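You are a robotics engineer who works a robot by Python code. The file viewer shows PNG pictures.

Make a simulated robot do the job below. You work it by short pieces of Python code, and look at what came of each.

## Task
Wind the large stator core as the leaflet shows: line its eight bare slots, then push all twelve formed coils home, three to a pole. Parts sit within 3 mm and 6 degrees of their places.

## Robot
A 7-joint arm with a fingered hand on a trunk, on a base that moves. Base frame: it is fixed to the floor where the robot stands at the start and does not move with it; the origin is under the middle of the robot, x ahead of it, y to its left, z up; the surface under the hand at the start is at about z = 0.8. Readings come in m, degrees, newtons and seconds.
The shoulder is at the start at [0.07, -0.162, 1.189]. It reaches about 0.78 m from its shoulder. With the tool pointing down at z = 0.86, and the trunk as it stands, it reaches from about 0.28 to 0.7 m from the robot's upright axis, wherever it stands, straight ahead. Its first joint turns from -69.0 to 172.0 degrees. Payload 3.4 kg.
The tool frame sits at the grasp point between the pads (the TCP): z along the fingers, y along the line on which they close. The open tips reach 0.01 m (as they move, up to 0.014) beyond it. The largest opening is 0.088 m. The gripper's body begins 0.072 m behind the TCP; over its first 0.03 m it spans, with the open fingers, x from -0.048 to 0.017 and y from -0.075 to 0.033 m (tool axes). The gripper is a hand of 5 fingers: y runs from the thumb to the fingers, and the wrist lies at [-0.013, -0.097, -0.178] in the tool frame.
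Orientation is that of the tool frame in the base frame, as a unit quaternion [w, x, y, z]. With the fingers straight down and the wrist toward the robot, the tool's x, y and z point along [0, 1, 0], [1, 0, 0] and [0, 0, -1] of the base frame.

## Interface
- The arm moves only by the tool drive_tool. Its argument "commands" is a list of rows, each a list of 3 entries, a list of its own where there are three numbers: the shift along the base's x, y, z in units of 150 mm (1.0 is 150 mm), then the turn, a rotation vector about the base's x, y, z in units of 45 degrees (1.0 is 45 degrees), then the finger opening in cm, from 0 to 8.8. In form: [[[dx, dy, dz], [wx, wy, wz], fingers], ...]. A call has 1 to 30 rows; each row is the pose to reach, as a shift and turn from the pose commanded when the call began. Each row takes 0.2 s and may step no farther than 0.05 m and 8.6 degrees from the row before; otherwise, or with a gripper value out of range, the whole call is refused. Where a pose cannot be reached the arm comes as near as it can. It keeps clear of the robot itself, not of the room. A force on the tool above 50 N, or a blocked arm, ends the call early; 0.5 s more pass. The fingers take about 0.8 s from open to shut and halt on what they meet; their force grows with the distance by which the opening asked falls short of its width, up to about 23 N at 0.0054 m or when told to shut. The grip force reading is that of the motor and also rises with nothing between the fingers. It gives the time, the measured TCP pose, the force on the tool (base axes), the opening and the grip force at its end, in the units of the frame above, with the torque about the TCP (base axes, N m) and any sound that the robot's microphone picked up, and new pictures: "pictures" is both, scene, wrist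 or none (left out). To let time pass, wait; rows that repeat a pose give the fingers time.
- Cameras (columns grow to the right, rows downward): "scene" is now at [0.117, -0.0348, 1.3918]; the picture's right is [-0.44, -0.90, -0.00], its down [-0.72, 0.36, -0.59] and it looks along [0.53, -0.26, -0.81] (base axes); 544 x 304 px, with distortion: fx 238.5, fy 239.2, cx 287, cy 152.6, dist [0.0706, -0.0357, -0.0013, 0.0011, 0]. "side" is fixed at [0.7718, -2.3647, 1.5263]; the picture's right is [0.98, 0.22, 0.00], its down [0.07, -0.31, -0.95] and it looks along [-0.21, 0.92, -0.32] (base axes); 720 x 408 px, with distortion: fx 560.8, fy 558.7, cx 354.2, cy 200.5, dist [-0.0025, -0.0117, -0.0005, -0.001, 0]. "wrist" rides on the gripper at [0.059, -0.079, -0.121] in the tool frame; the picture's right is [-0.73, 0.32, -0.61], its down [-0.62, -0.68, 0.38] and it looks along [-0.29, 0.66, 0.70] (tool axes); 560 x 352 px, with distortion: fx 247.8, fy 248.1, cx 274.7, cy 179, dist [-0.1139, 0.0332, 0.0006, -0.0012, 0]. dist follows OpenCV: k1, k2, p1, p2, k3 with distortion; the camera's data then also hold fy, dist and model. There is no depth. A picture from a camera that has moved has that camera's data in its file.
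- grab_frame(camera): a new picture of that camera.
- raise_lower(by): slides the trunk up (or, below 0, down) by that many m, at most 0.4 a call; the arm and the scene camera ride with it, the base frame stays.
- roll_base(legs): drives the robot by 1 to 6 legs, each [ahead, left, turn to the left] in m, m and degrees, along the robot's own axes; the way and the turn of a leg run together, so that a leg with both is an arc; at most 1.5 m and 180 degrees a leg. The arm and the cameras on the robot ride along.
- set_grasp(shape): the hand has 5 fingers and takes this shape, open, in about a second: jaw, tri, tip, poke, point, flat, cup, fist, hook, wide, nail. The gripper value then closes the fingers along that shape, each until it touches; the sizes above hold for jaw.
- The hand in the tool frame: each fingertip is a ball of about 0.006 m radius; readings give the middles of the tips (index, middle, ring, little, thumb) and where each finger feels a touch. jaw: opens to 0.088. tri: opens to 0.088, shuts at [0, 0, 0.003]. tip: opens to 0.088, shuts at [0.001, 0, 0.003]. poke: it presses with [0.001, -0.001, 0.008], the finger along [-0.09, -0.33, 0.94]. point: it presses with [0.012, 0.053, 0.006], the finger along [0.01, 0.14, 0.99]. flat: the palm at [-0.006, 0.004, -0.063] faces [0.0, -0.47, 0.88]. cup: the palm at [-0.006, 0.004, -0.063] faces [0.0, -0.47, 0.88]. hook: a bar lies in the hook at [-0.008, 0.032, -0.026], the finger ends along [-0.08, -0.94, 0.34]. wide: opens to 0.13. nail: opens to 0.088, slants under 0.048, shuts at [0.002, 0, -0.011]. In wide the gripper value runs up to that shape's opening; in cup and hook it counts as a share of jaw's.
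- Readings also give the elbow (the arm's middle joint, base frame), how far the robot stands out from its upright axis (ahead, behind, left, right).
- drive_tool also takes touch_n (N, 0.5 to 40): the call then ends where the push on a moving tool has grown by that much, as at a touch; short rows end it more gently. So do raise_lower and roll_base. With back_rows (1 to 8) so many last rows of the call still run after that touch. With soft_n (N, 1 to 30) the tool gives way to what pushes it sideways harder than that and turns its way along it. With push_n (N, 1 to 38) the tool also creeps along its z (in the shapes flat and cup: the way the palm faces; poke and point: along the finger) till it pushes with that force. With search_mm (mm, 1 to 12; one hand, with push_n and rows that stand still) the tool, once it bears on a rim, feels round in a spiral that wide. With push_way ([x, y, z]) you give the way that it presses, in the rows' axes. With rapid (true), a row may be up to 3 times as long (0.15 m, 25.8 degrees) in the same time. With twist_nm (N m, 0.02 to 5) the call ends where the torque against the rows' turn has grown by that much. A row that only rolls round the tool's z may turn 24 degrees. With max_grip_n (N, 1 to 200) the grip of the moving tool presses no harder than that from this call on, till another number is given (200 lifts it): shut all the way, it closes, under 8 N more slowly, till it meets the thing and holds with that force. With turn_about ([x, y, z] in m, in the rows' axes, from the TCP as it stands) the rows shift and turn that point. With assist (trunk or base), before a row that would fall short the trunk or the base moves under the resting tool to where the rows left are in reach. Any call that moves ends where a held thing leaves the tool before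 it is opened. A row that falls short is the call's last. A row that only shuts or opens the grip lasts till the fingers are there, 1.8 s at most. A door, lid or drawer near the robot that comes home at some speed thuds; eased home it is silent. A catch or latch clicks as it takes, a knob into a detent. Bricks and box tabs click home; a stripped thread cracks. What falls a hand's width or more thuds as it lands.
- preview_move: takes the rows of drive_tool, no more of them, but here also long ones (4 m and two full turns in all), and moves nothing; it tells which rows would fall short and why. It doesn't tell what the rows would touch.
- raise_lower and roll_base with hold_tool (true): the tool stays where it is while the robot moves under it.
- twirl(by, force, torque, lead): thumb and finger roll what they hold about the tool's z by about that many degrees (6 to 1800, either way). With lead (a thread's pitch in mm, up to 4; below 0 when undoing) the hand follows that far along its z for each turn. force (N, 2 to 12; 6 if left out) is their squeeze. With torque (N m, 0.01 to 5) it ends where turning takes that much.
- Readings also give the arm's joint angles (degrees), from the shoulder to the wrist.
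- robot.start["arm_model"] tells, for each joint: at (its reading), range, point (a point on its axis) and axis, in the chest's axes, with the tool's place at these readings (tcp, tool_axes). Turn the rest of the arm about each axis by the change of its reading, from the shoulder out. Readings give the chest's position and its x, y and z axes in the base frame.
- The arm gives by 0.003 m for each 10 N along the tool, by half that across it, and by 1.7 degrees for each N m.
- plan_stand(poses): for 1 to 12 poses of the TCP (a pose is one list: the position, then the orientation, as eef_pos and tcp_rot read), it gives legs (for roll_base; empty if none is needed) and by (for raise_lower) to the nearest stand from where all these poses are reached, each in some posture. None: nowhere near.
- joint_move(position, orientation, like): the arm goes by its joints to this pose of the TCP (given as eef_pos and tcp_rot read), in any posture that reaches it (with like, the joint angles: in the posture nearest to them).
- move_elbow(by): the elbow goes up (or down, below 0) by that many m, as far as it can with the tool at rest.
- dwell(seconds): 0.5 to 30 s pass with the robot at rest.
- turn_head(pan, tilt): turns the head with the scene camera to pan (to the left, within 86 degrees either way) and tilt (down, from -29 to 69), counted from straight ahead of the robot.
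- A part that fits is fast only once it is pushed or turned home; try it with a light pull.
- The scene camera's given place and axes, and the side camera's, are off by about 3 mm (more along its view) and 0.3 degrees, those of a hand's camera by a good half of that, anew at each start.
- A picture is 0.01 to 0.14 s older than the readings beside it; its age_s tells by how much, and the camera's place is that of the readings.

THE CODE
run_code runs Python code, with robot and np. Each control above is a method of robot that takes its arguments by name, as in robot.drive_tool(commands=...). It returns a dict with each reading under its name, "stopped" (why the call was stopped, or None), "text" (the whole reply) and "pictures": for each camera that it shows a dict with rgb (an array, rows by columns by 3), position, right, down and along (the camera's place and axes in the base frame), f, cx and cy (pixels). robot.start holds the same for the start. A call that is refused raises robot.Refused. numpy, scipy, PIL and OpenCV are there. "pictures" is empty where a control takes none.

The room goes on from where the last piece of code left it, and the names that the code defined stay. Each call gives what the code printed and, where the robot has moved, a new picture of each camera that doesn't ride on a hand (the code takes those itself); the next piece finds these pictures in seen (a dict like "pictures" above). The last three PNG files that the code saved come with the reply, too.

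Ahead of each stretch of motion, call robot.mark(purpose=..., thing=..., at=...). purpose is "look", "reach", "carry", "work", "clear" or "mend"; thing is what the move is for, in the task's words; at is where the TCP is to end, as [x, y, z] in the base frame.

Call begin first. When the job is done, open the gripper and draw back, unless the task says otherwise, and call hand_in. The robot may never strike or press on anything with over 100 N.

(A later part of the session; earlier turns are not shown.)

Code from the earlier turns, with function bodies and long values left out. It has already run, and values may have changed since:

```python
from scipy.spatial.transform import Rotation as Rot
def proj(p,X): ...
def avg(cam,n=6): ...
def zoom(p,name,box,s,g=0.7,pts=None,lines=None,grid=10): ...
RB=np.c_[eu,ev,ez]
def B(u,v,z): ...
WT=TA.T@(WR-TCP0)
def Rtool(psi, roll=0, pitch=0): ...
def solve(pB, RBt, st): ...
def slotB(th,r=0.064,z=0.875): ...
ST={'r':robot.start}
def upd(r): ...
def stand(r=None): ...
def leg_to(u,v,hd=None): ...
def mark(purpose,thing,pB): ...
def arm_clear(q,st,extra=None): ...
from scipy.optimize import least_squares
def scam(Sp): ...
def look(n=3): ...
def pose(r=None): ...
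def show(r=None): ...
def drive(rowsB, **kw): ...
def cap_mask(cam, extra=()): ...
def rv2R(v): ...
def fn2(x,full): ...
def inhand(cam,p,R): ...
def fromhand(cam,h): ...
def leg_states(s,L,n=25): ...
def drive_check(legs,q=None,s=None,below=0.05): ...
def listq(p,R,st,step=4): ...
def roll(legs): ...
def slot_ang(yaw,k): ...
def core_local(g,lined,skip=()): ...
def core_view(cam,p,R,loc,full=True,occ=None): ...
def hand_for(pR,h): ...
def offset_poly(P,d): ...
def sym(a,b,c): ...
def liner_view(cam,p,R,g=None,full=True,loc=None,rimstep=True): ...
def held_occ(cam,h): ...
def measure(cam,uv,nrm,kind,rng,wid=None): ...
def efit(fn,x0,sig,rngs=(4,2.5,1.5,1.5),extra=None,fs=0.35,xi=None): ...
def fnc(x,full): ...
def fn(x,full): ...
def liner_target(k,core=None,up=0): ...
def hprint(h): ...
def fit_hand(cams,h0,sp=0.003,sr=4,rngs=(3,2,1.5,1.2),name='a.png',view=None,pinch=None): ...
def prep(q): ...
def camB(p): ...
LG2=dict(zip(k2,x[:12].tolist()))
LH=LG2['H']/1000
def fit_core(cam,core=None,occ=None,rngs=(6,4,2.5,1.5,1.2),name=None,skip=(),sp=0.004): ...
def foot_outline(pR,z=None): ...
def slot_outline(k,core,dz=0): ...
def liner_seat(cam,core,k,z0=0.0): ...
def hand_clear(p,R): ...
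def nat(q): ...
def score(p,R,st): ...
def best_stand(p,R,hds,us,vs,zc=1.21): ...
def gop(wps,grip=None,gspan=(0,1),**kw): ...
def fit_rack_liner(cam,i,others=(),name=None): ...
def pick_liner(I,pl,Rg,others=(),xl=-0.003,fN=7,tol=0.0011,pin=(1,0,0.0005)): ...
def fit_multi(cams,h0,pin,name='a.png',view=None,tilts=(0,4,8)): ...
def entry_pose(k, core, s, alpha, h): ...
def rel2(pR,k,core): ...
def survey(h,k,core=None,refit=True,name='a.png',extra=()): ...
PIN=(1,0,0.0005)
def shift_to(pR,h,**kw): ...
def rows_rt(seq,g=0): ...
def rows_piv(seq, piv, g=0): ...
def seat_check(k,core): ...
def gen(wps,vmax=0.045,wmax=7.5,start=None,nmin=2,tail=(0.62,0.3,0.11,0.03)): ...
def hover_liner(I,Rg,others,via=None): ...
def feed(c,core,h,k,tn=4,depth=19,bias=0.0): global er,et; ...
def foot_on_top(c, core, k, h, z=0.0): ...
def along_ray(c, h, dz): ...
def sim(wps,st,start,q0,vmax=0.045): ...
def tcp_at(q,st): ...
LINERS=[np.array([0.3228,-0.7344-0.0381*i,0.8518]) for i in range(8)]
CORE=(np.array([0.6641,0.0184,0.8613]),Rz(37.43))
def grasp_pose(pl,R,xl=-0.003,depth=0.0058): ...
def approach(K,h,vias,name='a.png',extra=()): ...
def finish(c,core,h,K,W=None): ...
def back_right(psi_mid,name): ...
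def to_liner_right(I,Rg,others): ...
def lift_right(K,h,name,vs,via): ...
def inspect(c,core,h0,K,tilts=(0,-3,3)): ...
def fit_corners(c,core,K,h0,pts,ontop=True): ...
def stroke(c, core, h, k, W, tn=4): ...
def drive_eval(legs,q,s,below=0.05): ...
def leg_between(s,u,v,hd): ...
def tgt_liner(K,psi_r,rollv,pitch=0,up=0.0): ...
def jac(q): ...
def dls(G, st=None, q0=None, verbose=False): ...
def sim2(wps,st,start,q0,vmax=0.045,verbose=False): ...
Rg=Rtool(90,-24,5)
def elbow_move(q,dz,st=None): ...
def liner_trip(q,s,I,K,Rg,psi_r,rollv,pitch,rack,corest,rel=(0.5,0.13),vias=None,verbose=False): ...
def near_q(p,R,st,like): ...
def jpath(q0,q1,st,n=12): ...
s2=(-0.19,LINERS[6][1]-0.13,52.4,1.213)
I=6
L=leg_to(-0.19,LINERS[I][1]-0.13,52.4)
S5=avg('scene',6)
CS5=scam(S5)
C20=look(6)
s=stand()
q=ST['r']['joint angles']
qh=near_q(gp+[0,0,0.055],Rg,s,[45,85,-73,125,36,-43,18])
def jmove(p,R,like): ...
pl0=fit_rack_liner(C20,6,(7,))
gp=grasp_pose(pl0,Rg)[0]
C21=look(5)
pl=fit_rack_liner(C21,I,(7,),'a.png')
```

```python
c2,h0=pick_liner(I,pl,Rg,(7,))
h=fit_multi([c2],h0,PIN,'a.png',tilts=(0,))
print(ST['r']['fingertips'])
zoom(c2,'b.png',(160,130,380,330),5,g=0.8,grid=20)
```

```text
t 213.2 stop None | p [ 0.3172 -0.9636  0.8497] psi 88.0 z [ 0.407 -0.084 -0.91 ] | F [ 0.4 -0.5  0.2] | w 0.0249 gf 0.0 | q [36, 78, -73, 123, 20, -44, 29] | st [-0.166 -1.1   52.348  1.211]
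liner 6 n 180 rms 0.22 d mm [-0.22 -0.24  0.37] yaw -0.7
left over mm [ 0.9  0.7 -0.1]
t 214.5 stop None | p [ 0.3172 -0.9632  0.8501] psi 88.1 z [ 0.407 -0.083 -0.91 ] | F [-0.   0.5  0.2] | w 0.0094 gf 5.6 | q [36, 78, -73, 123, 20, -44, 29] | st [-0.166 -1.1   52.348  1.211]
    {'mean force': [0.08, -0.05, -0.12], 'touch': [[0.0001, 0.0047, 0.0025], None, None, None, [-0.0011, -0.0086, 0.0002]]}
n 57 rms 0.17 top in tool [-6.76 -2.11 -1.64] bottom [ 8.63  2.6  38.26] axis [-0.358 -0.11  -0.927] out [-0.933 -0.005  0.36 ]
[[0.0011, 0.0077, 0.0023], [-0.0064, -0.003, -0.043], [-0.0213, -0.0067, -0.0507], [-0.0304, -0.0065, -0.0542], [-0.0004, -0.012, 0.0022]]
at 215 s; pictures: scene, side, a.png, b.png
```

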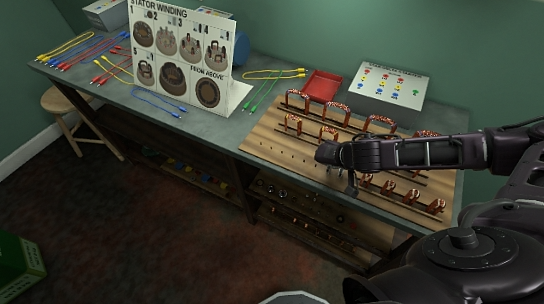

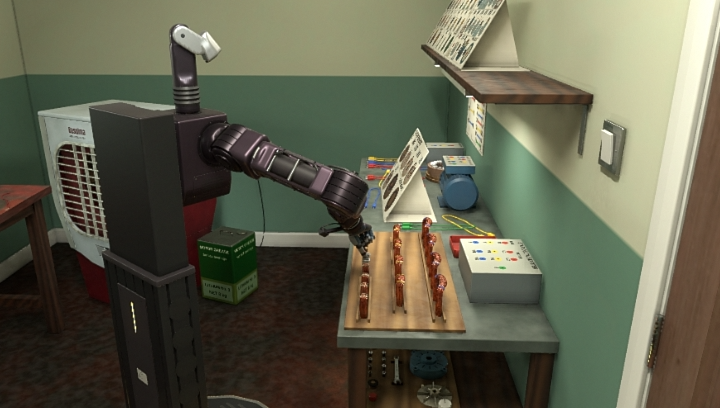

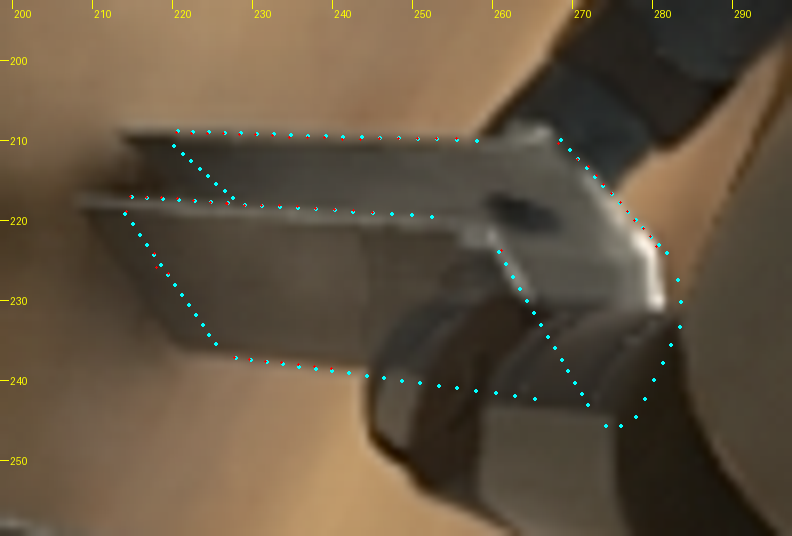

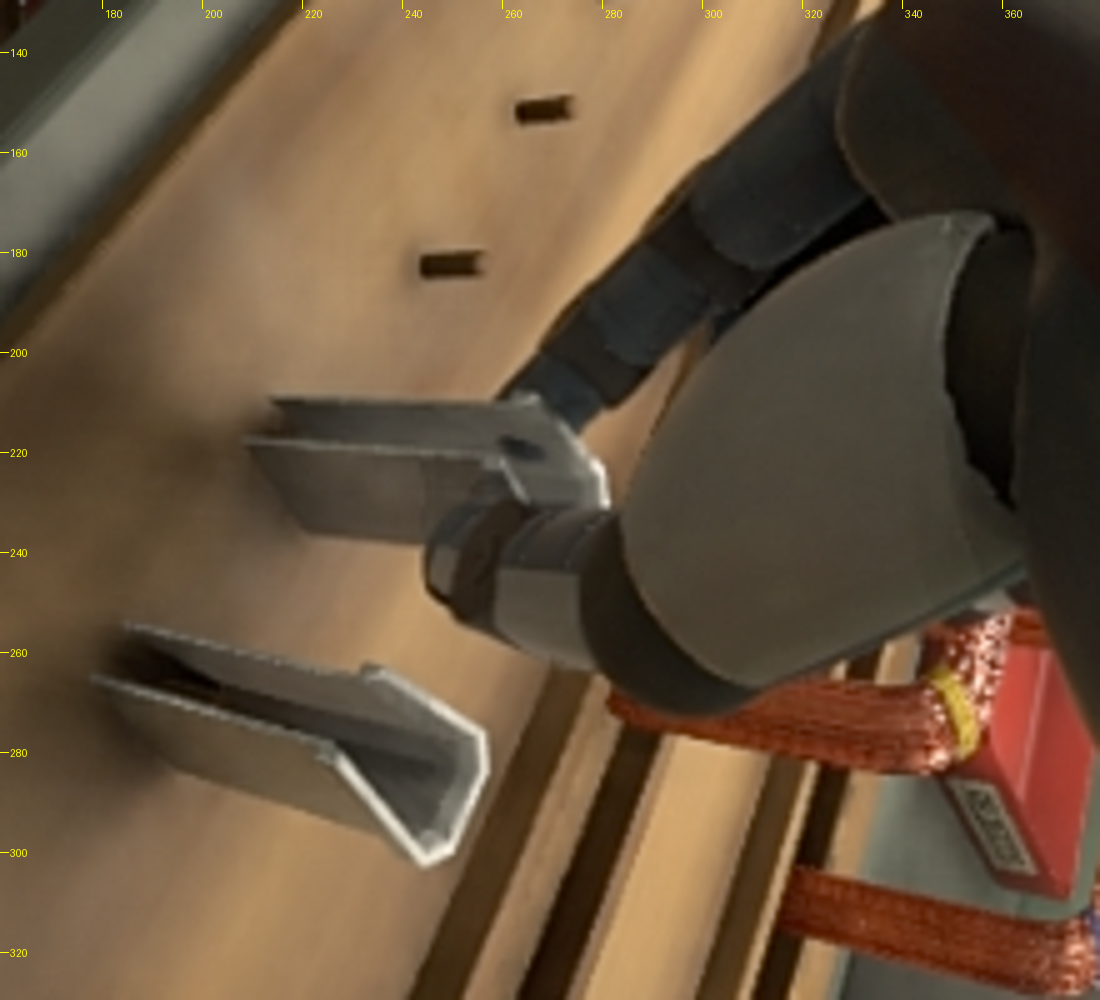

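```python
h=fit_multi([c2],h0,PIN,'a.png',tilts=(-8,-4,4,8,12))
print('lean in rack',Rot.from_matrix(fromhand(c2,h)[1]).as_rotvec(degrees=True).round(1),fromhand(c2,h)[0]-pl)
s=stand(); p0,R0=pose(); q=ST['r']['joint angles']
K=19
hp=hand_for(entry_pose(K,CORE,0.006,10,0.012),h); hq=hand_for(entry_pose(K,CORE,0,0,-0.019),h); print(hp[0],hp[1][:,2],hq[1][:,2],hand_clear(*hq))
for rel,Rc in (((0.47,0.13),Rtool(75,-12,5)),):
    carry=(np.array([s[0]+rel[0],s[1]+rel[1],0.99]),Rc)
    a=sim2([(p0+[0,0,0.012],R0),(p0+[0,0,0.04],R0),carry],s,(p0,R0),q); print(a); qc=a['q']
    for vn,via in (('A',[((0.60,0.10,0.975),Rtool(66,-22,3))]),('B',[((0.60,0.08,0.99),Rtool(62,-12,3))]),('C',[((0.62,0.10,0.96),Rtool(60,-10,0))])):
      for v in (0.08,0.11,0.14,0.17):
        L=leg_between(s,-0.03,v,52.4); e,s3,tp=drive_eval([L],qc,s)
        a=sim2(via+[(hp[0]+[-0.008,0,0.025],hp[1]),hp,hq],s3,tp,qc); print(vn,v,e['clr'],a)
```

```text
n 58 rms 0.17 top in tool [-6.57 -2.32 -1.86] bottom [ 7.96  3.01 38.28] axis [-0.338 -0.124 -0.933] out [-0.94  -0.009  0.341]
lean in rack [ 2.7 -4.3 -2. ] [-0.     -0.0031  0.0029]
[ 0.7171 -0.0103  0.9129] [ 0.3743 -0.3477 -0.8596] [ 0.2386 -0.2692 -0.9331] 0.012650135615548508
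{'n': 8, 'm': 9, 'step': 11, 'ac': np.float64(0.15), 'hc': np.float64(0.067), 'err': np.float64(0.0), 'q': [53, 88, -61, 134, 58, -61, 28]}
A 0.08 0.04 {'n': 14, 'm': 11, 'step': 14, 'ac': np.float64(0.031), 'hc': np.float64(0.013), 'err': np.float64(0.0), 'q': [41, 84, -71, 57, 115, -30, -56]}
A 0.11 0.041 {'n': 14, 'm': 11, 'step': 15, 'ac': np.float64(0.039), 'hc': np.float64(0.013), 'err': np.float64(0.0), 'q': [42, 86, -76, 54, 128, -30, -67]}
A 0.14 0.049 {'n': 14, 'm': 10, 'step': 17, 'ac': np.float64(0.049), 'hc': np.float64(0.013), 'err': np.float64(0.0), 'q': [48, 86, -86, 49, 142, -31, -79]}
A 0.17 0.049 {'n': 15, 'm': 7, 'step': 21, 'ac': np.float64(0.059), 'hc': np.float64(0.013), 'err': np.float64(0.0), 'q': [55, 86, -99, 43, 156, -34, -91]}
B 0.08 0.04 {'n': 14, 'm': 11, 'step': 15, 'ac': np.float64(0.031), 'hc': np.float64(0.013), 'err': np.float64(0.0), 'q': [43, 84, -73, 57, 116, -30, -56]}
B 0.11 0.041 {'n': 14, 'm': 11, 'step': 16, 'ac': np.float64(0.04), 'hc': np.float64(0.013), 'err': np.float64(0.0), 'q': [46, 86, -80, 54, 129, -29, -68]}
B 0.14 0.049 {'n': 15, 'm': 10, 'step': 19, 'ac': np.float64(0.049), 'hc': np.float64(0.013), 'err': np.float64(0.0), 'q': [52, 86, -91, 49, 143, -31, -80]}
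B 0.17 0.049 {'n': 15, 'm': 6, 'step': 22, 'ac': np.float64(0.059), 'hc': np.float64(0.013), 'err': np.float64(0.0), 'q': [58, 86, -102, 43, 157, -34, -92]}
C 0.08 0.04 {'n': 14, 'm': 12, 'step': 15, 'ac': np.float64(0.031), 'hc': np.float64(0.013), 'err': np.float64(0.0), 'q': [42, 84, -71, 57, 116, -30, -56]}
C 0.11 0.041 {'n': 14, 'm': 12, 'step': 18, 'ac': np.float64(0.039), 'hc': np.float64(0.013), 'err': np.float64(0.0), 'q': [44, 86, -77, 54, 128, -29, -67]}
C 0.14 0.049 {'n': 15, 'm': 11, 'step': 18, 'ac': np.float64(0.049), 'hc': np.float64(0.013), 'err': np.float64(0.0), 'q': [50, 86, -88, 49, 142, -31, -80]}
C 0.17 0.049 {'n': 15, 'm': 7, 'step': 22, 'ac': np.float64(0.059), 'hc': np.float64(0.013), 'err': np.float64(0.0), 'q': [56, 86, -100, 43, 157, -34, -91]}
at 215 s; pictures: a.png
```

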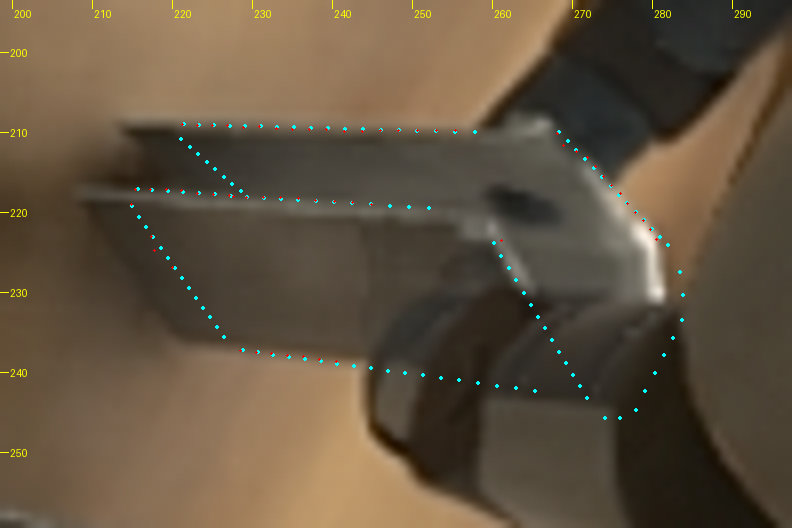

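```python
def liner_pts_fit(c,h0,corr_,pinw=0.0005):
    X=np.array([a for a,b in corr_])/1000; uv=np.array([b for a,b in corr_],float); mid=np.array(c['r']['fingertips'])[[0,4]].mean(0)
    def H(x): return (h0[0]+x[:3],rv2R(x[3:])@h0[1])
    def res(x):
        p,R=fromhand(c,H(x)); hh=H(x)
        return np.r_[((proj(c,X@R.T+p)-uv)/0.5).ravel(),x[:3]/0.003,x[3:]/6,(hh[1].T@(mid-hh[0]))[1]/pinw]
    so=least_squares(res,np.zeros(6),x_scale=[1e-3]*3+[1]*3); print(so.x,so.fun[:2*len(X)].round(1)); return H(so.x)
g2=LG2; Hh=-LH*1000
cor=[((g2['wfx'],g2['wfy'],Hh),(213.5,209)),((g2['wfx'],-g2['wfy'],Hh),(208,217.3)),((g2['wcx'],-g2['wcy'],Hh),(221,236)),((-13.8,4.3,0),(267,208.3)),((-13.8,-4.3,0),(259.7,221.5))]
h1=liner_pts_fit(c2,h0,cor); hprint(h1); hprint(h0)
h=fit_multi([c2],h1,PIN,'a.png',tilts=(0,))
print('lean in rack',Rot.from_matrix(fromhand(c2,h)[1]).as_rotvec(degrees=True).round(1),fromhand(c2,h)[0]-pl)
```

```text
[ 0.0004 -0.0025 -0.0019  1.5863  1.2867 -1.2572] [ 0.1 -1.7 -0.4  0.3  0.6  0.9 -1.9  1.5  1.6 -1. ]
top in tool [-5.5  -2.12 -2.08] bottom [12.98 -0.32 36.72] axis [-0.43  -0.042 -0.902] out [-0.903  0.042  0.428]
top in tool [-5.89  0.36 -0.14] bottom [11.65  3.65 38.99] axis [-0.408 -0.076 -0.91 ] out [-0.913  0.034  0.407]
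n 70 rms 0.21 top in tool [-6.07 -2.11 -2.17] bottom [13.37 -0.77 36.18] axis [-0.452 -0.031 -0.891] out [-0.889  0.095  0.448]
lean in rack [-2.4  2.9  3.4] [-0.0006 -0.0029  0.0029]
at 215 s; pictures: a.png
```

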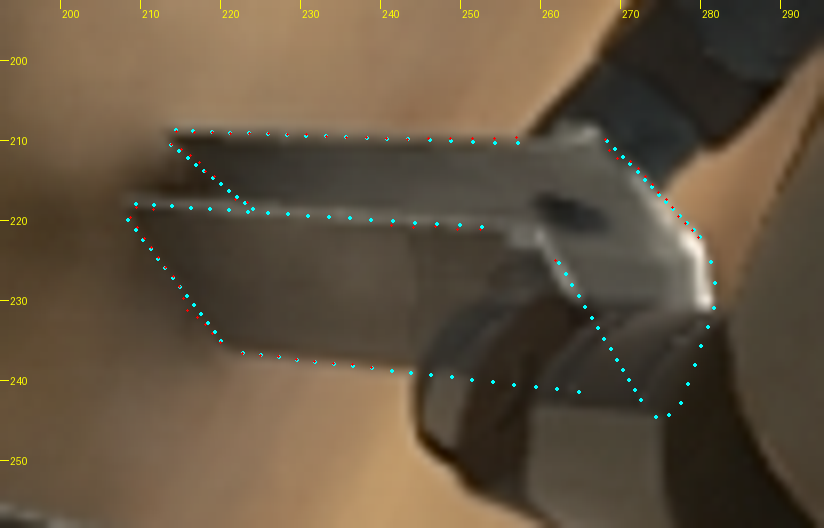

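```python
K=19
mark('carry','slot liner 7',slotB(45+15*K,z=0.89))
s=stand(); p0,R0=pose()
carry=(np.array([s[0]+0.475,s[1]+0.13,0.99]),Rtool(75,-12,5))
gop([(p0+[0,0,0.012],R0),(p0+[0,0,0.04],R0),carry],vmax=0.03)
ca=look(5); ca['mask']=cap_mask(ca); C22=ca
hA=fit_multi([ca],h,PIN,'a.png',tilts=(0,-3,3)); hB=fit_multi([ca],hA,None,None,tilts=(0,)); print(ca['r']['fingertips'])
zoom(ca,'b.png',(0,0,560,352),2.2,g=0.8,grid=50)
```

```text
rows 9 min margin 10 arm clear cm 18 hand clear 0.061 [ 111.   88. -121.  133.   59.  -58.   28.]
preview: every row is in reach
t 216.7 stop None | p [ 0.3094 -0.9698  0.9894] psi 73.7 z [ 0.171 -0.149 -0.974] | F [-0.9  0.3 -0.8] | w 0.0049 gf 7.3 | q [52, 88, -59, 134, 59, -62, 27] | st [-0.166 -1.1   52.348  1.211]
    {'touch': [[0.0, 0.0028, 0.0036], None, None, None, [0.0011, -0.0071, 0.0025]]}
n 32 rms 0.22 top in tool [-5.5  -1.29 -2.96] bottom [ 9.83  0.57 37.19] axis [-0.356 -0.043 -0.933] out [-0.91   0.241  0.336]
n 48 rms 0.22 top in tool [-8.84 -3.12 -1.68] bottom [ 4.85  0.47 38.94] axis [-0.318 -0.083 -0.944] out [-0.947 -0.01   0.32 ]
[[0.0008, 0.0062, 0.0032], [-0.0072, -0.0019, -0.0492], [-0.0214, -0.0043, -0.054], [-0.0311, -0.0046, -0.0592], [0.0009, -0.0098, 0.0023]]
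at 217 s; pictures: scene, side, a.png, b.png
```

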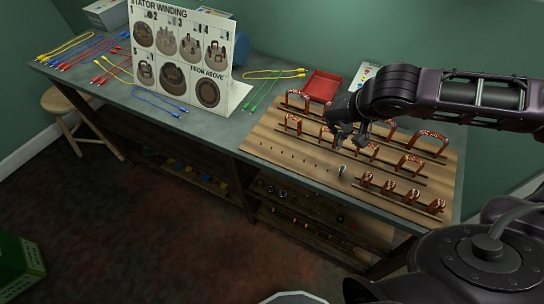

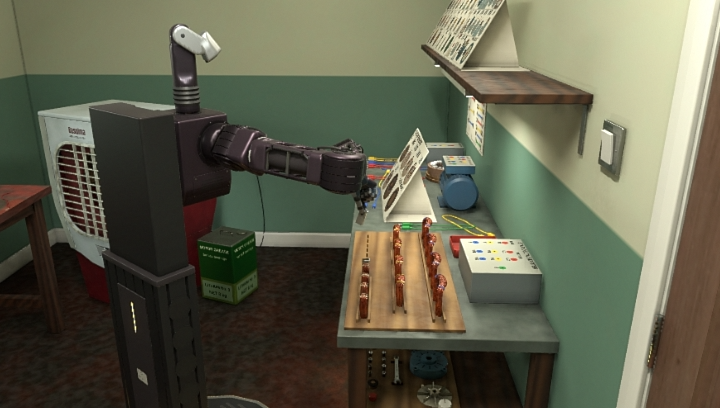

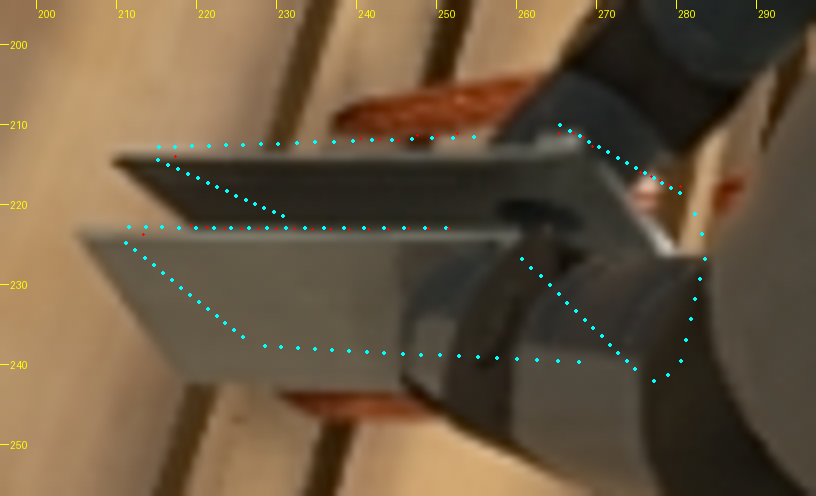

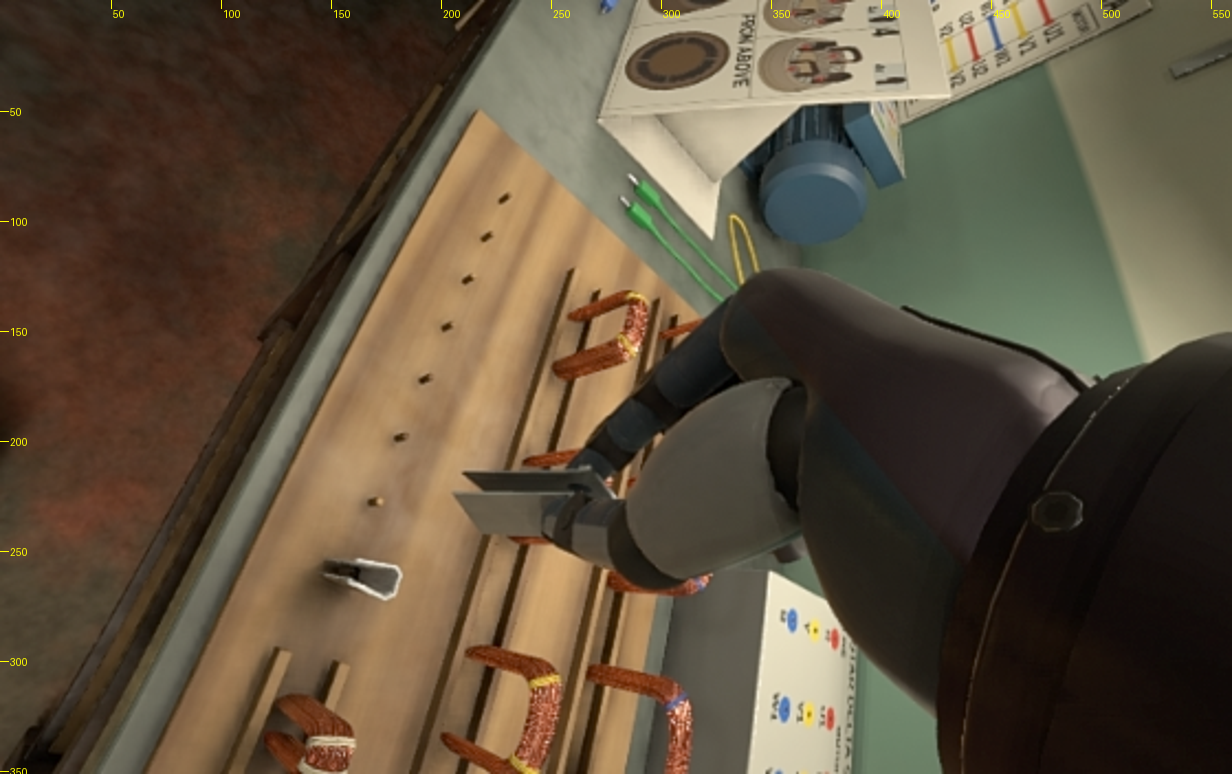

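```python
cor=[((g2['wfx'],g2['wfy'],Hh),(209.5,214.3)),((g2['wfx'],-g2['wfy'],Hh),(205,223.7)),((g2['wcx'],-g2['wcy'],Hh),(218.5,242.3)),((-13.8,4.3,0),(268,212))]
h1=liner_pts_fit(ca,h,cor); hprint(h1)
hA=fit_multi([ca],h1,PIN,'a.png',tilts=(0,)); hB=fit_multi([ca],hA,None,None,tilts=(0,))
h=hA
s=stand(); qc=ST['r']['joint angles']
hp=hand_for(entry_pose(K,CORE,0.006,10,0.012),h); hq=hand_for(entry_pose(K,CORE,0,0,-0.019),h); print(hp[0],hp[1][:,2],hq[1][:,2],hand_clear(*hq))
via=[((0.61,0.10,0.975),Rtool(64,-16,2))]
for hd,u in ((52.4,-0.03),(60,-0.03),(66,-0.03)):
  for v in (0.06,0.09,0.12,0.15,0.18):
    L=leg_between(s,u,v,hd); e,s3,tp=drive_eval([L],qc,s)
    a=sim2(via+[(hp[0]+[-0.008,0,0.025],hp[1]),hp,hq],s3,tp,qc); print(hd,v,e,a)
```

```text
[-0.0019  0.0011  0.0025  6.7744  2.6635 -2.4483] [ 0.5 -0.4  0.4  0.7 -0.5 -0.3 -0.2 -0.4]
top in tool [-8.01 -1.01  0.3 ] bottom [13.13 -5.01 37.55] axis [-0.492  0.093 -0.866] out [-0.864  0.076  0.498]
n 72 rms 0.25 top in tool [-8.14 -1.34  1.93] bottom [12.37 -4.21 39.63] axis [-0.477  0.067 -0.876] out [-0.876  0.042  0.48 ]
n 72 rms 0.25 top in tool [-7.96 -1.57  1.67] bottom [12.4  -4.27 39.46] axis [-0.473  0.063 -0.879] out [-0.878  0.042  0.476]
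[ 0.7148 -0.0088  0.9146] [ 0.56   -0.2799 -0.7798] [ 0.4345 -0.2073 -0.8765] 0.02841867217908478
52.4 0.06 {'clr': 0.04, 'umax': -0.03, 'tin': 0.164} {'n': 14, 'm': 13, 'step': 21, 'ac': np.float64(0.005), 'hc': np.float64(0.028), 'err': np.float64(0.0), 'q': [55, 89, -94, 72, 65, -6, 1]}
52.4 0.09 {'clr': 0.04, 'umax': -0.03, 'tin': 0.153} {'n': 14, 'm': 13, 'step': 74, 'ac': np.float64(0.014), 'hc': np.float64(0.028), 'err': np.float64(0.0004), 'q': [42, 91, -83, 70, 129, -3, -62]}
52.4 0.12 {'clr': 0.043, 'umax': -0.03, 'tin': 0.144} {'n': 14, 'm': 12, 'step': 26, 'ac': np.float64(0.023), 'hc': np.float64(0.028), 'err': np.float64(0.0), 'q': [55, 92, -100, 67, 7, 6, 61]}
52.4 0.15 {'clr': 0.049, 'umax': -0.03, 'tin': 0.137} {'n': 15, 'm': 12, 'step': 28, 'ac': np.float64(0.032), 'hc': np.float64(0.028), 'err': np.float64(0.0), 'q': [53, 93, -102, 63, 22, 12, 47]}
52.4 0.18 {'clr': 0.049, 'umax': -0.03, 'tin': 0.132} {'n': 15, 'm': 0, 'step': 37, 'ac': np.float64(0.033), 'hc': np.float64(0.028), 'err': np.float64(0.0685), 'q': [127, 104, -147, 58, 138, -20, -89]}
60 0.06 {'clr': 0.04, 'umax': -0.03, 'tin': 0.164} {'n': 15, 'm': 12, 'step': 21, 'ac': np.float64(0.013), 'hc': np.float64(0.028), 'err': np.float64(0.0), 'q': [71, 97, -116, 72, 22, 0, 49]}
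60 0.09 {'clr': 0.043, 'umax': -0.03, 'tin': 0.153} {'n': 15, 'm': 11, 'step': 23, 'ac': np.float64(0.02), 'hc': np.float64(0.028), 'err': np.float64(0.0), 'q': [71, 99, -119, 69, 34, 5, 37]}
60 0.12 {'clr': 0.043, 'umax': -0.03, 'tin': 0.144} {'n': 16, 'm': 11, 'step': 27, 'ac': np.float64(0.028), 'hc': np.float64(0.028), 'err': np.float64(0.0), 'q': [62, 99, -116, 66, 45, 12, 29]}
60 0.15 {'clr': 0.042, 'umax': -0.03, 'tin': 0.137} {'n': 16, 'm': 10, 'step': 39, 'ac': np.float64(0.024), 'hc': np.float64(0.028), 'err': np.float64(0.0), 'q': [125, 116, -137, 61, 110, -25, -73]}
60 0.18 {'clr': 0.042, 'umax': -0.03, 'tin': 0.132} {'n': 17, 'm': 10, 'step': 19, 'ac': np.float64(0.035), 'hc': np.float64(0.028), 'err': np.float64(0.0), 'q': [125, 116, -136, 55, 120, -29, -85]}
66 0.06 {'clr': 0.041, 'umax': -0.03, 'tin': 0.164} {'n': 16, 'm': 11, 'step': 20, 'ac': np.float64(0.015), 'hc': np.float64(0.028), 'err': np.float64(0.0), 'q': [79, 104, -126, 71, 38, 3, 33]}
66 0.09 {'clr': 0.041, 'umax': -0.03, 'tin': 0.153} {'n': 16, 'm': 10, 'step': 24, 'ac': np.float64(0.024), 'hc': np.float64(0.028), 'err': np.float64(0.0), 'q': [71, 104, -125, 68, 51, 10, 24]}
66 0.12 {'clr': 0.04, 'umax': -0.03, 'tin': 0.144} {'n': 17, 'm': 10, 'step': 20, 'ac': np.float64(0.044), 'hc': np.float64(0.028), 'err': np.float64(0.0), 'q': [41, 100, -113, 63, 73, 23, 15]}
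66 0.15 {'clr': 0.039, 'umax': -0.03, 'tin': 0.137} {'n': 17, 'm': 9, 'step': 21, 'ac': np.float64(0.03), 'hc': np.float64(0.028), 'err': np.float64(0.0), 'q': [120, 122, -129, 58, 114, -28, -80]}
66 0.18 {'clr': 0.043, 'umax': -0.03, 'tin': 0.132} {'n': 18, 'm': 9, 'step': 24, 'ac': np.float64(0.039), 'hc': np.float64(0.028), 'err': np.float64(0.0), 'q': [122, 122, -127, 51, 120, -33, -89]}
at 217 s; pictures: a.png
```

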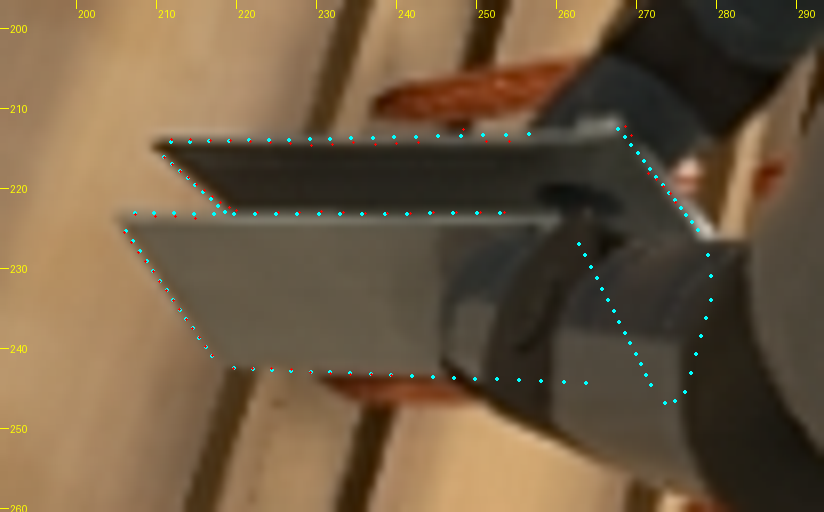

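```python
for st in ((-0.03,0.16,52.4,1.212),(-0.03,0.22,52.4,1.212)):
    qs,m,cl,el=solve(*hq,st); print(st)
    for i in np.where(m>8)[0][::3]: print('  ',qs[i].round().astype(int),int(m[i]),'cl %.3f'%cl[i],el[i].round(2))
print((hq[0]+hq[1]@WT).round(3),(hp[0]+hp[1]@WT).round(3))
```

```text
(-0.03, 0.16, 52.4, 1.212)
   [-32  66  31  61  94 -31 -67] 34 cl 0.020 [ 0.34 -0.09  1.1 ]
   [-27  62  34  61  87 -36 -67] 39 cl 0.022 [ 0.34 -0.08  1.09]
   [-22  59  38  61  80 -41 -68] 39 cl 0.025 [ 0.34 -0.08  1.07]
   [-17  55  42  61  73 -46 -69] 34 cl 0.028 [ 0.33 -0.06  1.05]
   [-12  52  46  61  67 -51 -72] 30 cl 0.033 [ 0.33 -0.05  1.04]
   [ -7  50  50  61  61 -55 -74] 25 cl 0.038 [ 0.33 -0.04  1.03]
   [ -2  47  54  61  56 -59 -77] 21 cl 0.043 [ 0.34 -0.02  1.02]
   [  3  45  58  61  50 -63 -81] 17 cl 0.049 [ 0.34 -0.    1.01]
   [  8  43  63  61  44 -67 -85] 14 cl 0.053 [0.35 0.01 1.01]
   [ 13  41  67  61  38 -70 -89] 10 cl 0.056 [0.35 0.03 1.  ]
   [ 19  39  72  61  31 -73 -93] 8 cl 0.059 [0.36 0.05 1.01]
   [  74   45  122   61  -37  -70 -144] 10 cl 0.063 [0.44 0.12 1.14]
   [  79   47  127   61  -43  -67 -148] 13 cl 0.063 [0.44 0.12 1.16]
   [  84   50  131   61  -49  -64 -151] 16 cl 0.063 [0.45 0.11 1.17]
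   [  89   53  135   61  -55  -60 -155] 12 cl 0.063 [0.45 0.1  1.19]
   [  94   56  139   61  -61  -55 -158] 8 cl 0.063 [0.45 0.08 1.2 ]
   [-50  77  24  61 129 -18 -80] 16 cl 0.021 [ 0.36 -0.09  1.15]
   [-43  73  25  61 114 -22 -72] 23 cl 0.019 [ 0.35 -0.09  1.14]
   [-37  69  28  61 103 -27 -68] 28 cl 0.019 [ 0.35 -0.09  1.12]
   [-32  66  31  61 -86  31 113] 34 cl 0.020 [ 0.34 -0.09  1.1 ]
   [-27  62  34  61 -93  36 113] 39 cl 0.022 [ 0.34 -0.08  1.09]
   [ -22   59   38   61 -100   41  112] 39 cl 0.025 [ 0.34 -0.08  1.07]
   [ -17   55   42   61 -107   46  111] 34 cl 0.028 [ 0.33 -0.06  1.05]
   [ -12   52   46   61 -113   51  108] 30 cl 0.033 [ 0.33 -0.05  1.04]
   [  -7   50   50   61 -119   55  106] 25 cl 0.038 [ 0.33 -0.04  1.03]
   [  -2   47   54   61 -124   59  103] 21 cl 0.043 [ 0.34 -0.02  1.02]
   [   3   45   58   61 -130   63   99] 17 cl 0.049 [ 0.34 -0.    1.01]
   [   8   43   63   61 -136   67   95] 14 cl 0.053 [0.35 0.01 1.01]
   [  13   41   67   61 -142   70   91] 10 cl 0.056 [0.35 0.03 1.  ]
   [  19   39   72   61 -149   73   87] 8 cl 0.059 [0.36 0.05 1.01]
   [ 74  45 122  61 143  70  36] 10 cl 0.063 [0.44 0.12 1.14]
   [ 79  47 127  61 137  67  32] 13 cl 0.063 [0.44 0.12 1.16]
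   [ 84  50 131  61 131  64  29] 16 cl 0.063 [0.45 0.11 1.17]
   [ 89  53 135  61 125  60  25] 12 cl 0.063 [0.45 0.1  1.19]
   [ 94  56 139  61 119  56  22] 8 cl 0.063 [0.45 0.08 1.2 ]
   [-50  77  24  61 -51  18 100] 16 cl 0.021 [ 0.36 -0.09  1.15]
   [-43  73  25  61 -66  22 108] 23 cl 0.019 [ 0.35 -0.09  1.14]
   [-37  69  28  61 -77  27 112] 28 cl 0.019 [ 0.35 -0.09  1.12]
   [ -50  101  -24   61 -106  -25 -163] 8 cl 0.047 [ 0.41 -0.03  1.22]
   [ -39   98  -27   61 -117  -21 -159] 13 cl 0.043 [ 0.41 -0.04  1.22]
   [ -16   94  -42   61 -133  -17 -150] 22 cl 0.037 [ 0.4  -0.05  1.21]
   [  58   93 -108   61 -156  -14 -134] 8 cl 0.032 [ 0.39 -0.07  1.2 ]
   [-53 103 -24  61  78  27  16] 13 cl 0.048 [ 0.42 -0.02  1.23]
   [-44  99 -25  61  67  22  19] 22 cl 0.045 [ 0.41 -0.04  1.22]
   [-27  95 -34  61  52  18  27] 39 cl 0.039 [ 0.4  -0.05  1.21]
   [ 27  93 -80  61  32  15  40] 41 cl 0.034 [ 0.39 -0.06  1.2 ]
(-0.03, 0.22, 52.4, 1.212)
   [-31  65  35  48 109 -38 -88] 28 cl 0.040 [ 0.34 -0.03  1.1 ]
   [-27  63  39  48  99 -41 -86] 28 cl 0.042 [ 0.34 -0.02  1.09]
   [-22  60  43  48  91 -45 -86] 28 cl 0.044 [ 0.34 -0.02  1.08]
   [-17  58  48  48  83 -49 -86] 28 cl 0.047 [ 0.34 -0.01  1.07]
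   [-12  56  52  48  76 -53 -87] 27 cl 0.049 [0.34 0.   1.06]
   [ -8  54  56  48  68 -57 -89] 23 cl 0.051 [0.34 0.01 1.05]
   [ -3  52  61  48  61 -61 -90] 20 cl 0.053 [0.35 0.02 1.04]
   [  2  50  66  48  54 -64 -93] 16 cl 0.055 [0.35 0.04 1.04]
   [  7  49  70  48  47 -67 -96] 13 cl 0.058 [0.36 0.05 1.03]
   [ 12  48  75  48  40 -70 -99] 11 cl 0.060 [0.36 0.06 1.03]
   [  17   47   80   48   33  -72 -102] 8 cl 0.062 [0.37 0.07 1.03]
   [  64   54  125   48  -35  -72 -139] 9 cl 0.063 [0.43 0.13 1.13]
   [  68   56  129   48  -42  -69 -143] 11 cl 0.063 [0.43 0.12 1.14]
   [  73   58  134   48  -49  -66 -146] 13 cl 0.063 [0.44 0.11 1.15]
   [  78   61  138   48  -56  -63 -148] 9 cl 0.063 [0.44 0.11 1.16]
   [ -45   74   23   48  144  -28 -101] 20 cl 0.039 [ 0.36 -0.03  1.14]
   [-41  71  27  48 131 -31 -95] 25 cl 0.039 [ 0.35 -0.03  1.13]
   [-36  68  31  48 119 -34 -91] 28 cl 0.039 [ 0.35 -0.03  1.12]
   [-31  65  35  48 -71  38  92] 28 cl 0.040 [ 0.34 -0.03  1.1 ]
   [-27  63  39  48 -81  41  94] 28 cl 0.042 [ 0.34 -0.02  1.09]
   [-22  60  43  48 -89  45  94] 28 cl 0.044 [ 0.34 -0.02  1.08]
   [-17  58  48  48 -97  49  94] 28 cl 0.047 [ 0.34 -0.01  1.07]
   [ -12   56   52   48 -104   53   93] 27 cl 0.049 [0.34 0.   1.06]
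   [  -8   54   56   48 -112   57   92] 23 cl 0.051 [0.34 0.01 1.05]
   [  -3   52   61   48 -119   61   90] 20 cl 0.053 [0.35 0.02 1.04]
   [   2   50   66   48 -126   64   87] 16 cl 0.055 [0.35 0.04 1.04]
   [   7   49   70   48 -133   67   84] 13 cl 0.058 [0.36 0.05 1.03]
   [  12   48   75   48 -140   70   81] 11 cl 0.060 [0.36 0.06 1.03]
   [  17   47   80   48 -147   72   78] 8 cl 0.062 [0.37 0.07 1.03]
   [ 64  54 125  48 145  72  41] 9 cl 0.063 [0.43 0.13 1.13]
   [ 68  56 129  48 138  69  37] 11 cl 0.063 [0.43 0.12 1.14]
   [ 73  58 134  48 131  66  34] 13 cl 0.063 [0.44 0.11 1.15]
   [ 78  61 138  48 124  63  32] 9 cl 0.063 [0.44 0.11 1.16]
   [-52  79  19  48 -16  26  69] 13 cl 0.041 [ 0.36 -0.03  1.16]
   [-47  75  22  48 -31  27  77] 18 cl 0.040 [ 0.36 -0.03  1.15]
   [-42  72  26  48 -45  30  83] 23 cl 0.039 [ 0.35 -0.03  1.13]
   [-37  69  30  48 -57  33  88] 28 cl 0.039 [ 0.35 -0.03  1.12]
   [-33  66  34  48 -68  36  91] 28 cl 0.040 [ 0.34 -0.03  1.11]
   [ 160  121 -135   48   88  -47  -86] 10 cl 0.045 [ 0.34 -0.01  1.07]
   [ -49   93  -21   48 -130  -31 -146] 16 cl 0.050 [0.4  0.01 1.2 ]
   [  53   91 -115   48 -143  -28 -140] 20 cl 0.048 [ 0.39 -0.    1.19]
   [ 160  121 -135   48  -92   47   94] 10 cl 0.045 [ 0.34 -0.01  1.07]
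   [-49  93 -21  48  50  31  34] 16 cl 0.050 [0.4  0.01 1.2 ]
   [  53   91 -115   48   37   28   40] 28 cl 0.048 [ 0.39 -0.    1.19]
[ 0.596 -0.06   1.039] [ 0.572 -0.047  1.054]
at 217 s; pictures: none, as the robot has not moved
```

```python
s=stand(); L=leg_to(-0.035,0.205,52.4); e,s3,tp=drive_eval([L],qc,s); print(e,tp[0])
pre=(hp[0]+[-0.006,0.003,0.035],hp[1])
qh=near_q(*pre,s3,[50,95,-110,55,30,30,45]); print(qh.round()); print(jpath(qc,qh,s3).round(3))
print(sim2([hp,hq],s3,pre,qh))
for du,dv in ((-0.025,0),(0.02,0),(0,0.03),(0,-0.03)):
    s4=(s3[0]+du,s3[1]+dv,s3[2],s3[3]); qh2=near_q(*pre,s4,[50,95,-110,55,30,30,45]); print(du,dv,sim2([hp,hq],s4,pre,qh2))
```

```text
{'clr': 0.052, 'umax': -0.035, 'tin': 0.125} [0.438  0.3356 0.9914]
[  61.  105. -103.   72.   20.    7.   38.]
[[ 0.438  0.336  0.991  0.146  0.158 13.241]
 [ 0.476  0.331  0.983  0.146  0.123 13.236]
 [ 0.514  0.32   0.975  0.146  0.092 14.469]
 [ 0.552  0.302  0.968  0.143  0.072 16.66 ]
 [ 0.588  0.278  0.962  0.14   0.059 19.461]
 [ 0.62   0.248  0.957  0.139  0.055 22.587]
 [ 0.648  0.213  0.953  0.138  0.055 25.821]
 [ 0.672  0.174  0.951  0.137  0.07  28.998]
 [ 0.69   0.132  0.949  0.13   0.055 31.98 ]
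 [ 0.702  0.088  0.948  0.116  0.045 34.656]
 [ 0.709  0.042  0.949  0.086  0.04  36.936]
 [ 0.709 -0.006  0.95   0.056  0.04  38.758]]
{'n': 6, 'm': 16, 'step': 17, 'ac': np.float64(0.043), 'hc': np.float64(0.028), 'err': np.float64(0.0), 'q': [68, 91, -125, 50, 31, 25, 43]}
-0.025 0 {'n': 6, 'm': 13, 'step': 15, 'ac': np.float64(0.049), 'hc': np.float64(0.028), 'err': np.float64(0.0), 'q': [57, 82, -123, 33, 35, 34, 49]}
0.02 0 {'n': 6, 'm': 17, 'step': 15, 'ac': np.float64(0.039), 'hc': np.float64(0.028), 'err': np.float64(0.0), 'q': [72, 96, -125, 59, 28, 20, 41]}
0 0.03 {'n': 6, 'm': 20, 'step': 13, 'ac': np.float64(0.05), 'hc': np.float64(0.028), 'err': np.float64(0.0), 'q': [57, 88, -124, 41, 41, 34, 41]}
0 -0.03 {'n': 6, 'm': 14, 'step': 22, 'ac': np.float64(0.037), 'hc': np.float64(0.028), 'err': np.float64(0.0), 'q': [74, 92, -125, 57, 21, 18, 48]}
at 217 s; pictures: none, as the robot has not moved
```

```python
L=leg_to(-0.035,0.215,52.4); r=roll([L])
s3=stand(); qc=ST['r']['joint angles']
pre=(hp[0]+[-0.003,0.001,0.018],hp[1])
qh=near_q(*pre,s3,[55,95,-110,55,30,30,45]); P=jpath(qc,qh,s3); print(qh.round(),P[:,3].min(),P[:,4].min()); print(P[:,:3].round(3).tolist())
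print(sim2([hp,hq],s3,pre,qh))
```

```text
t 223.1 stop None | p [0.4472 0.3466 0.9901] psi 74.1 z [ 0.173 -0.148 -0.974] | F [-0.5  0.3 -0.5] | w 0.0062 gf 7.0 | q [52, 88, -59, 133, 59, -62, 27] | st [-0.028  0.214 52.587  1.21 ]
    {'touch': [[0.0, 0.0025, 0.0033], None, None, None, [0.0004, -0.0082, 0.0002]]}
[  69.  104. -112.   70.   29.    9.   28.] 0.04910391506212916 0.035596056518294894
[[0.445, 0.346, 0.991], [0.482, 0.342, 0.982], [0.52, 0.33, 0.972], [0.557, 0.311, 0.963], [0.592, 0.286, 0.955], [0.625, 0.255, 0.949], [0.653, 0.219, 0.943], [0.677, 0.178, 0.939], [0.695, 0.134, 0.936], [0.707, 0.088, 0.934], [0.712, 0.04, 0.933], [0.712, -0.008, 0.933]]
{'n': 6, 'm': 17, 'step': 8, 'ac': np.float64(0.044), 'hc': np.float64(0.028), 'err': np.float64(0.0), 'q': [66, 93, -124, 51, 33, 26, 41]}
at 223 s; pictures: scene, side
```

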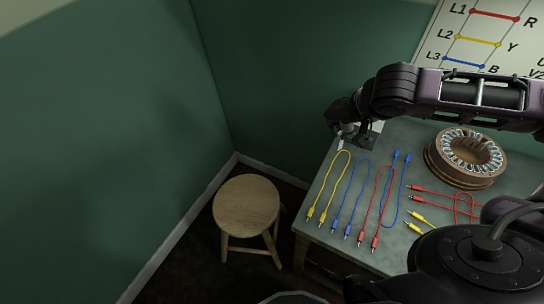

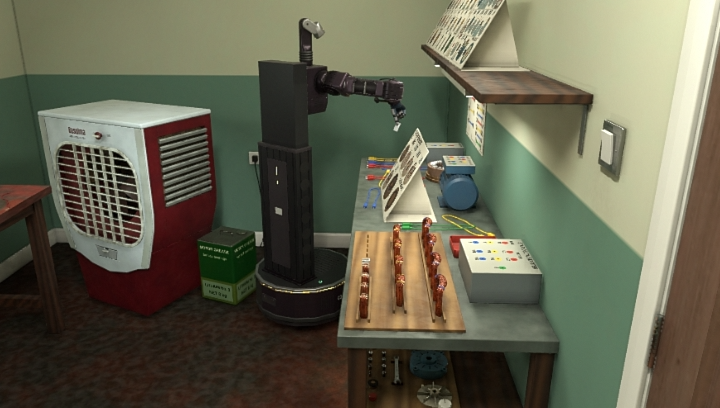

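```python
cb=look(5); cb['mask']=cap_mask(cb); print(cb['r']['fingertips'])
h2=fit_multi([cb],h,PIN,'a.png',tilts=(0,-4,4)); hprint(h)
zoom(cb,'b.png',(160,150,340,300),6,g=0.8,grid=10)
```

```text
[[0.0008, 0.0062, 0.0032], [-0.0072, -0.0019, -0.0492], [-0.0214, -0.0043, -0.054], [-0.0311, -0.0046, -0.0592], [0.0002, -0.0089, 0.0012]]
n 61 rms 0.13 top in tool [-10.13  -0.48   1.71] bottom [12.62 -6.11 37.78] axis [-0.529  0.131 -0.839] out [-0.838  0.072  0.54 ]
top in tool [-8.14 -1.34  1.93] bottom [12.37 -4.21 39.63] axis [-0.477  0.067 -0.876] out [-0.876  0.042  0.48 ]
at 223 s; pictures: a.png, b.png
```

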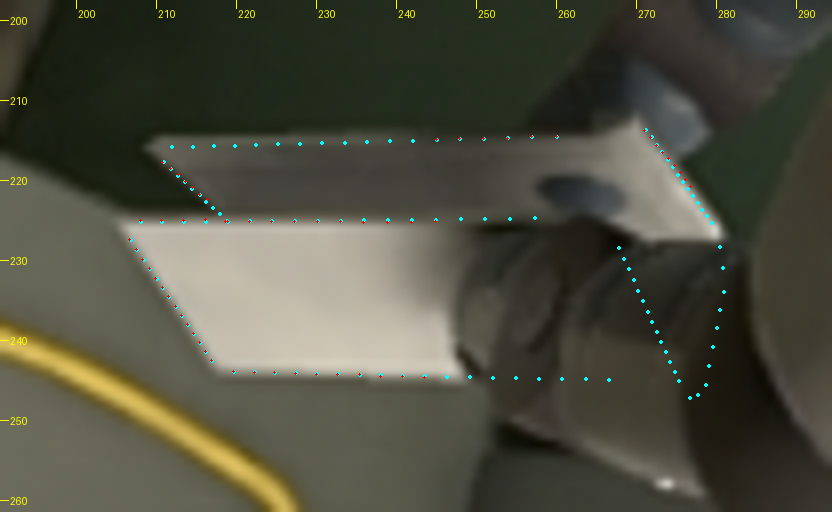

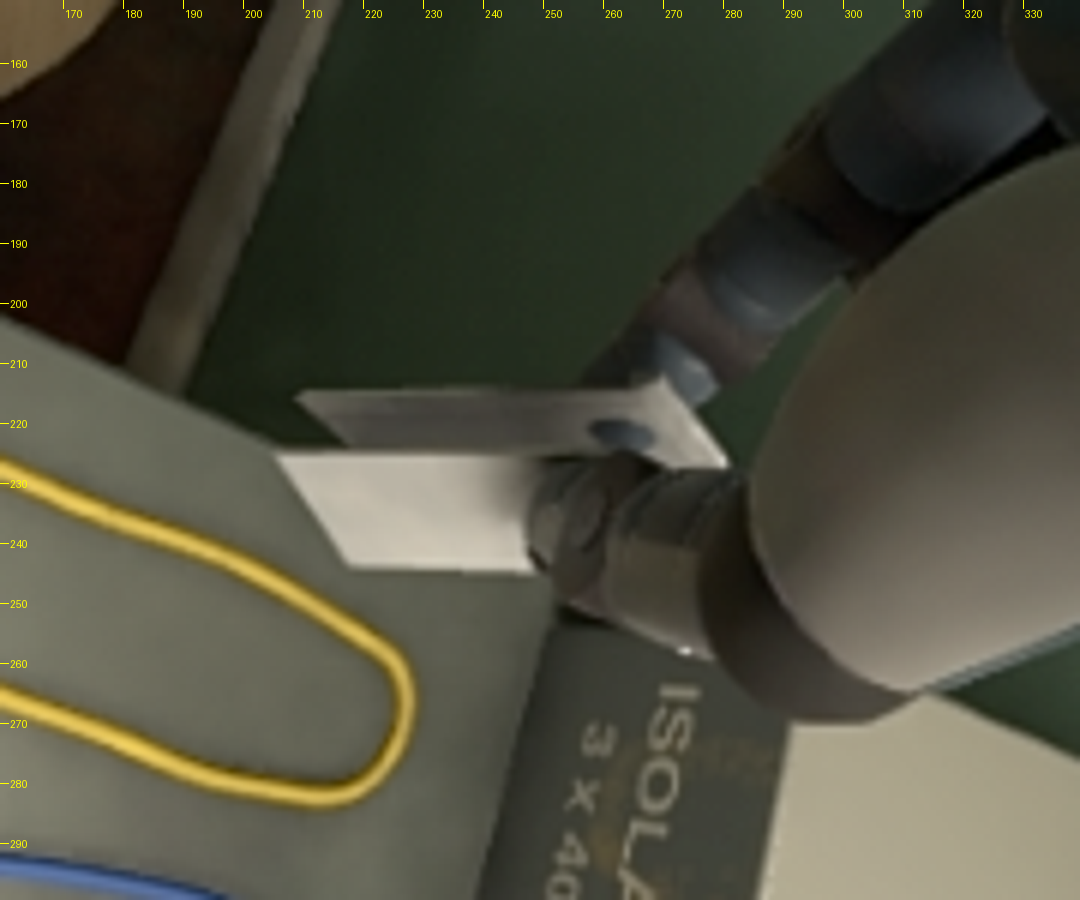

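```python
h=h2
hp=hand_for(entry_pose(K,CORE,0.006,10,0.012),h); hq=hand_for(entry_pose(K,CORE,0,0,-0.019),h)
pre=(hp[0]+[-0.003,0.001,0.018],hp[1])
print((hq[0]+hq[1]@WT).round(3),(hp[0]+hp[1]@WT).round(3),hand_clear(*hq),hand_clear(*hp))
cam_=np.array([0.059,-0.079,-0.121]); print('cam',(hp[0]+hp[1]@cam_).round(3),(hq[0]+hq[1]@cam_).round(3))
for like in ([55,95,-110,55,30,30,45],[20,105,-70,70,50,20,20],[-10,100,-45,70,60,20,20]):
    qh=near_q(*pre,s3,like); P=jpath(qc,qh,s3); print(qh.round(),P[:,3].min().round(3),P[:,4].min().round(3),P[5:,:3].round(3).tolist())
    print(sim2([hp,hq],s3,pre,qh))
```

```text
[ 0.579 -0.058  1.025] [ 0.558 -0.046  1.037] 0.03541996640642586 0.047176615053629134
cam [ 0.562 -0.012  0.951] [ 0.571 -0.017  0.941]
[  95.  110. -127.   73.   22.    4.   24.] 0.041 0.034 [[0.642, 0.247, 0.983], [0.67, 0.209, 0.98], [0.692, 0.168, 0.976], [0.707, 0.124, 0.969], [0.716, 0.079, 0.959], [0.717, 0.035, 0.947], [0.711, -0.007, 0.931]]
{'n': 6, 'm': 0, 'step': 10, 'ac': np.float64(0.039), 'hc': np.float64(0.035), 'err': np.float64(0.0209), 'q': [91, 96, -144, 57, 45, 20, 24]}
[ 16. 103. -83.  73.  98.  27. -23.] 0.052 0.004 [[0.536, 0.262, 0.884], [0.564, 0.228, 0.872], [0.594, 0.188, 0.866], [0.625, 0.143, 0.868], [0.656, 0.094, 0.878], [0.685, 0.043, 0.899], [0.711, -0.007, 0.931]]
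{'n': 6, 'm': 36, 'step': 13, 'ac': np.float64(0.044), 'hc': np.float64(0.035), 'err': np.float64(0.0), 'q': [13, 93, -80, 57, 68, 27, 13]}
[-11. 104. -66.  73. 105.  35. -20.] 0.052 0.016 [[0.521, 0.249, 0.868], [0.549, 0.213, 0.856], [0.58, 0.172, 0.851], [0.613, 0.126, 0.854], [0.647, 0.078, 0.868], [0.68, 0.033, 0.894], [0.711, -0.007, 0.931]]
{'n': 6, 'm': 36, 'step': 12, 'ac': np.float64(0.046), 'hc': np.float64(0.035), 'err': np.float64(0.0), 'q': [-14, 94, -57, 57, 73, 29, 12]}
at 223 s; pictures: none, as the robot has not moved
```

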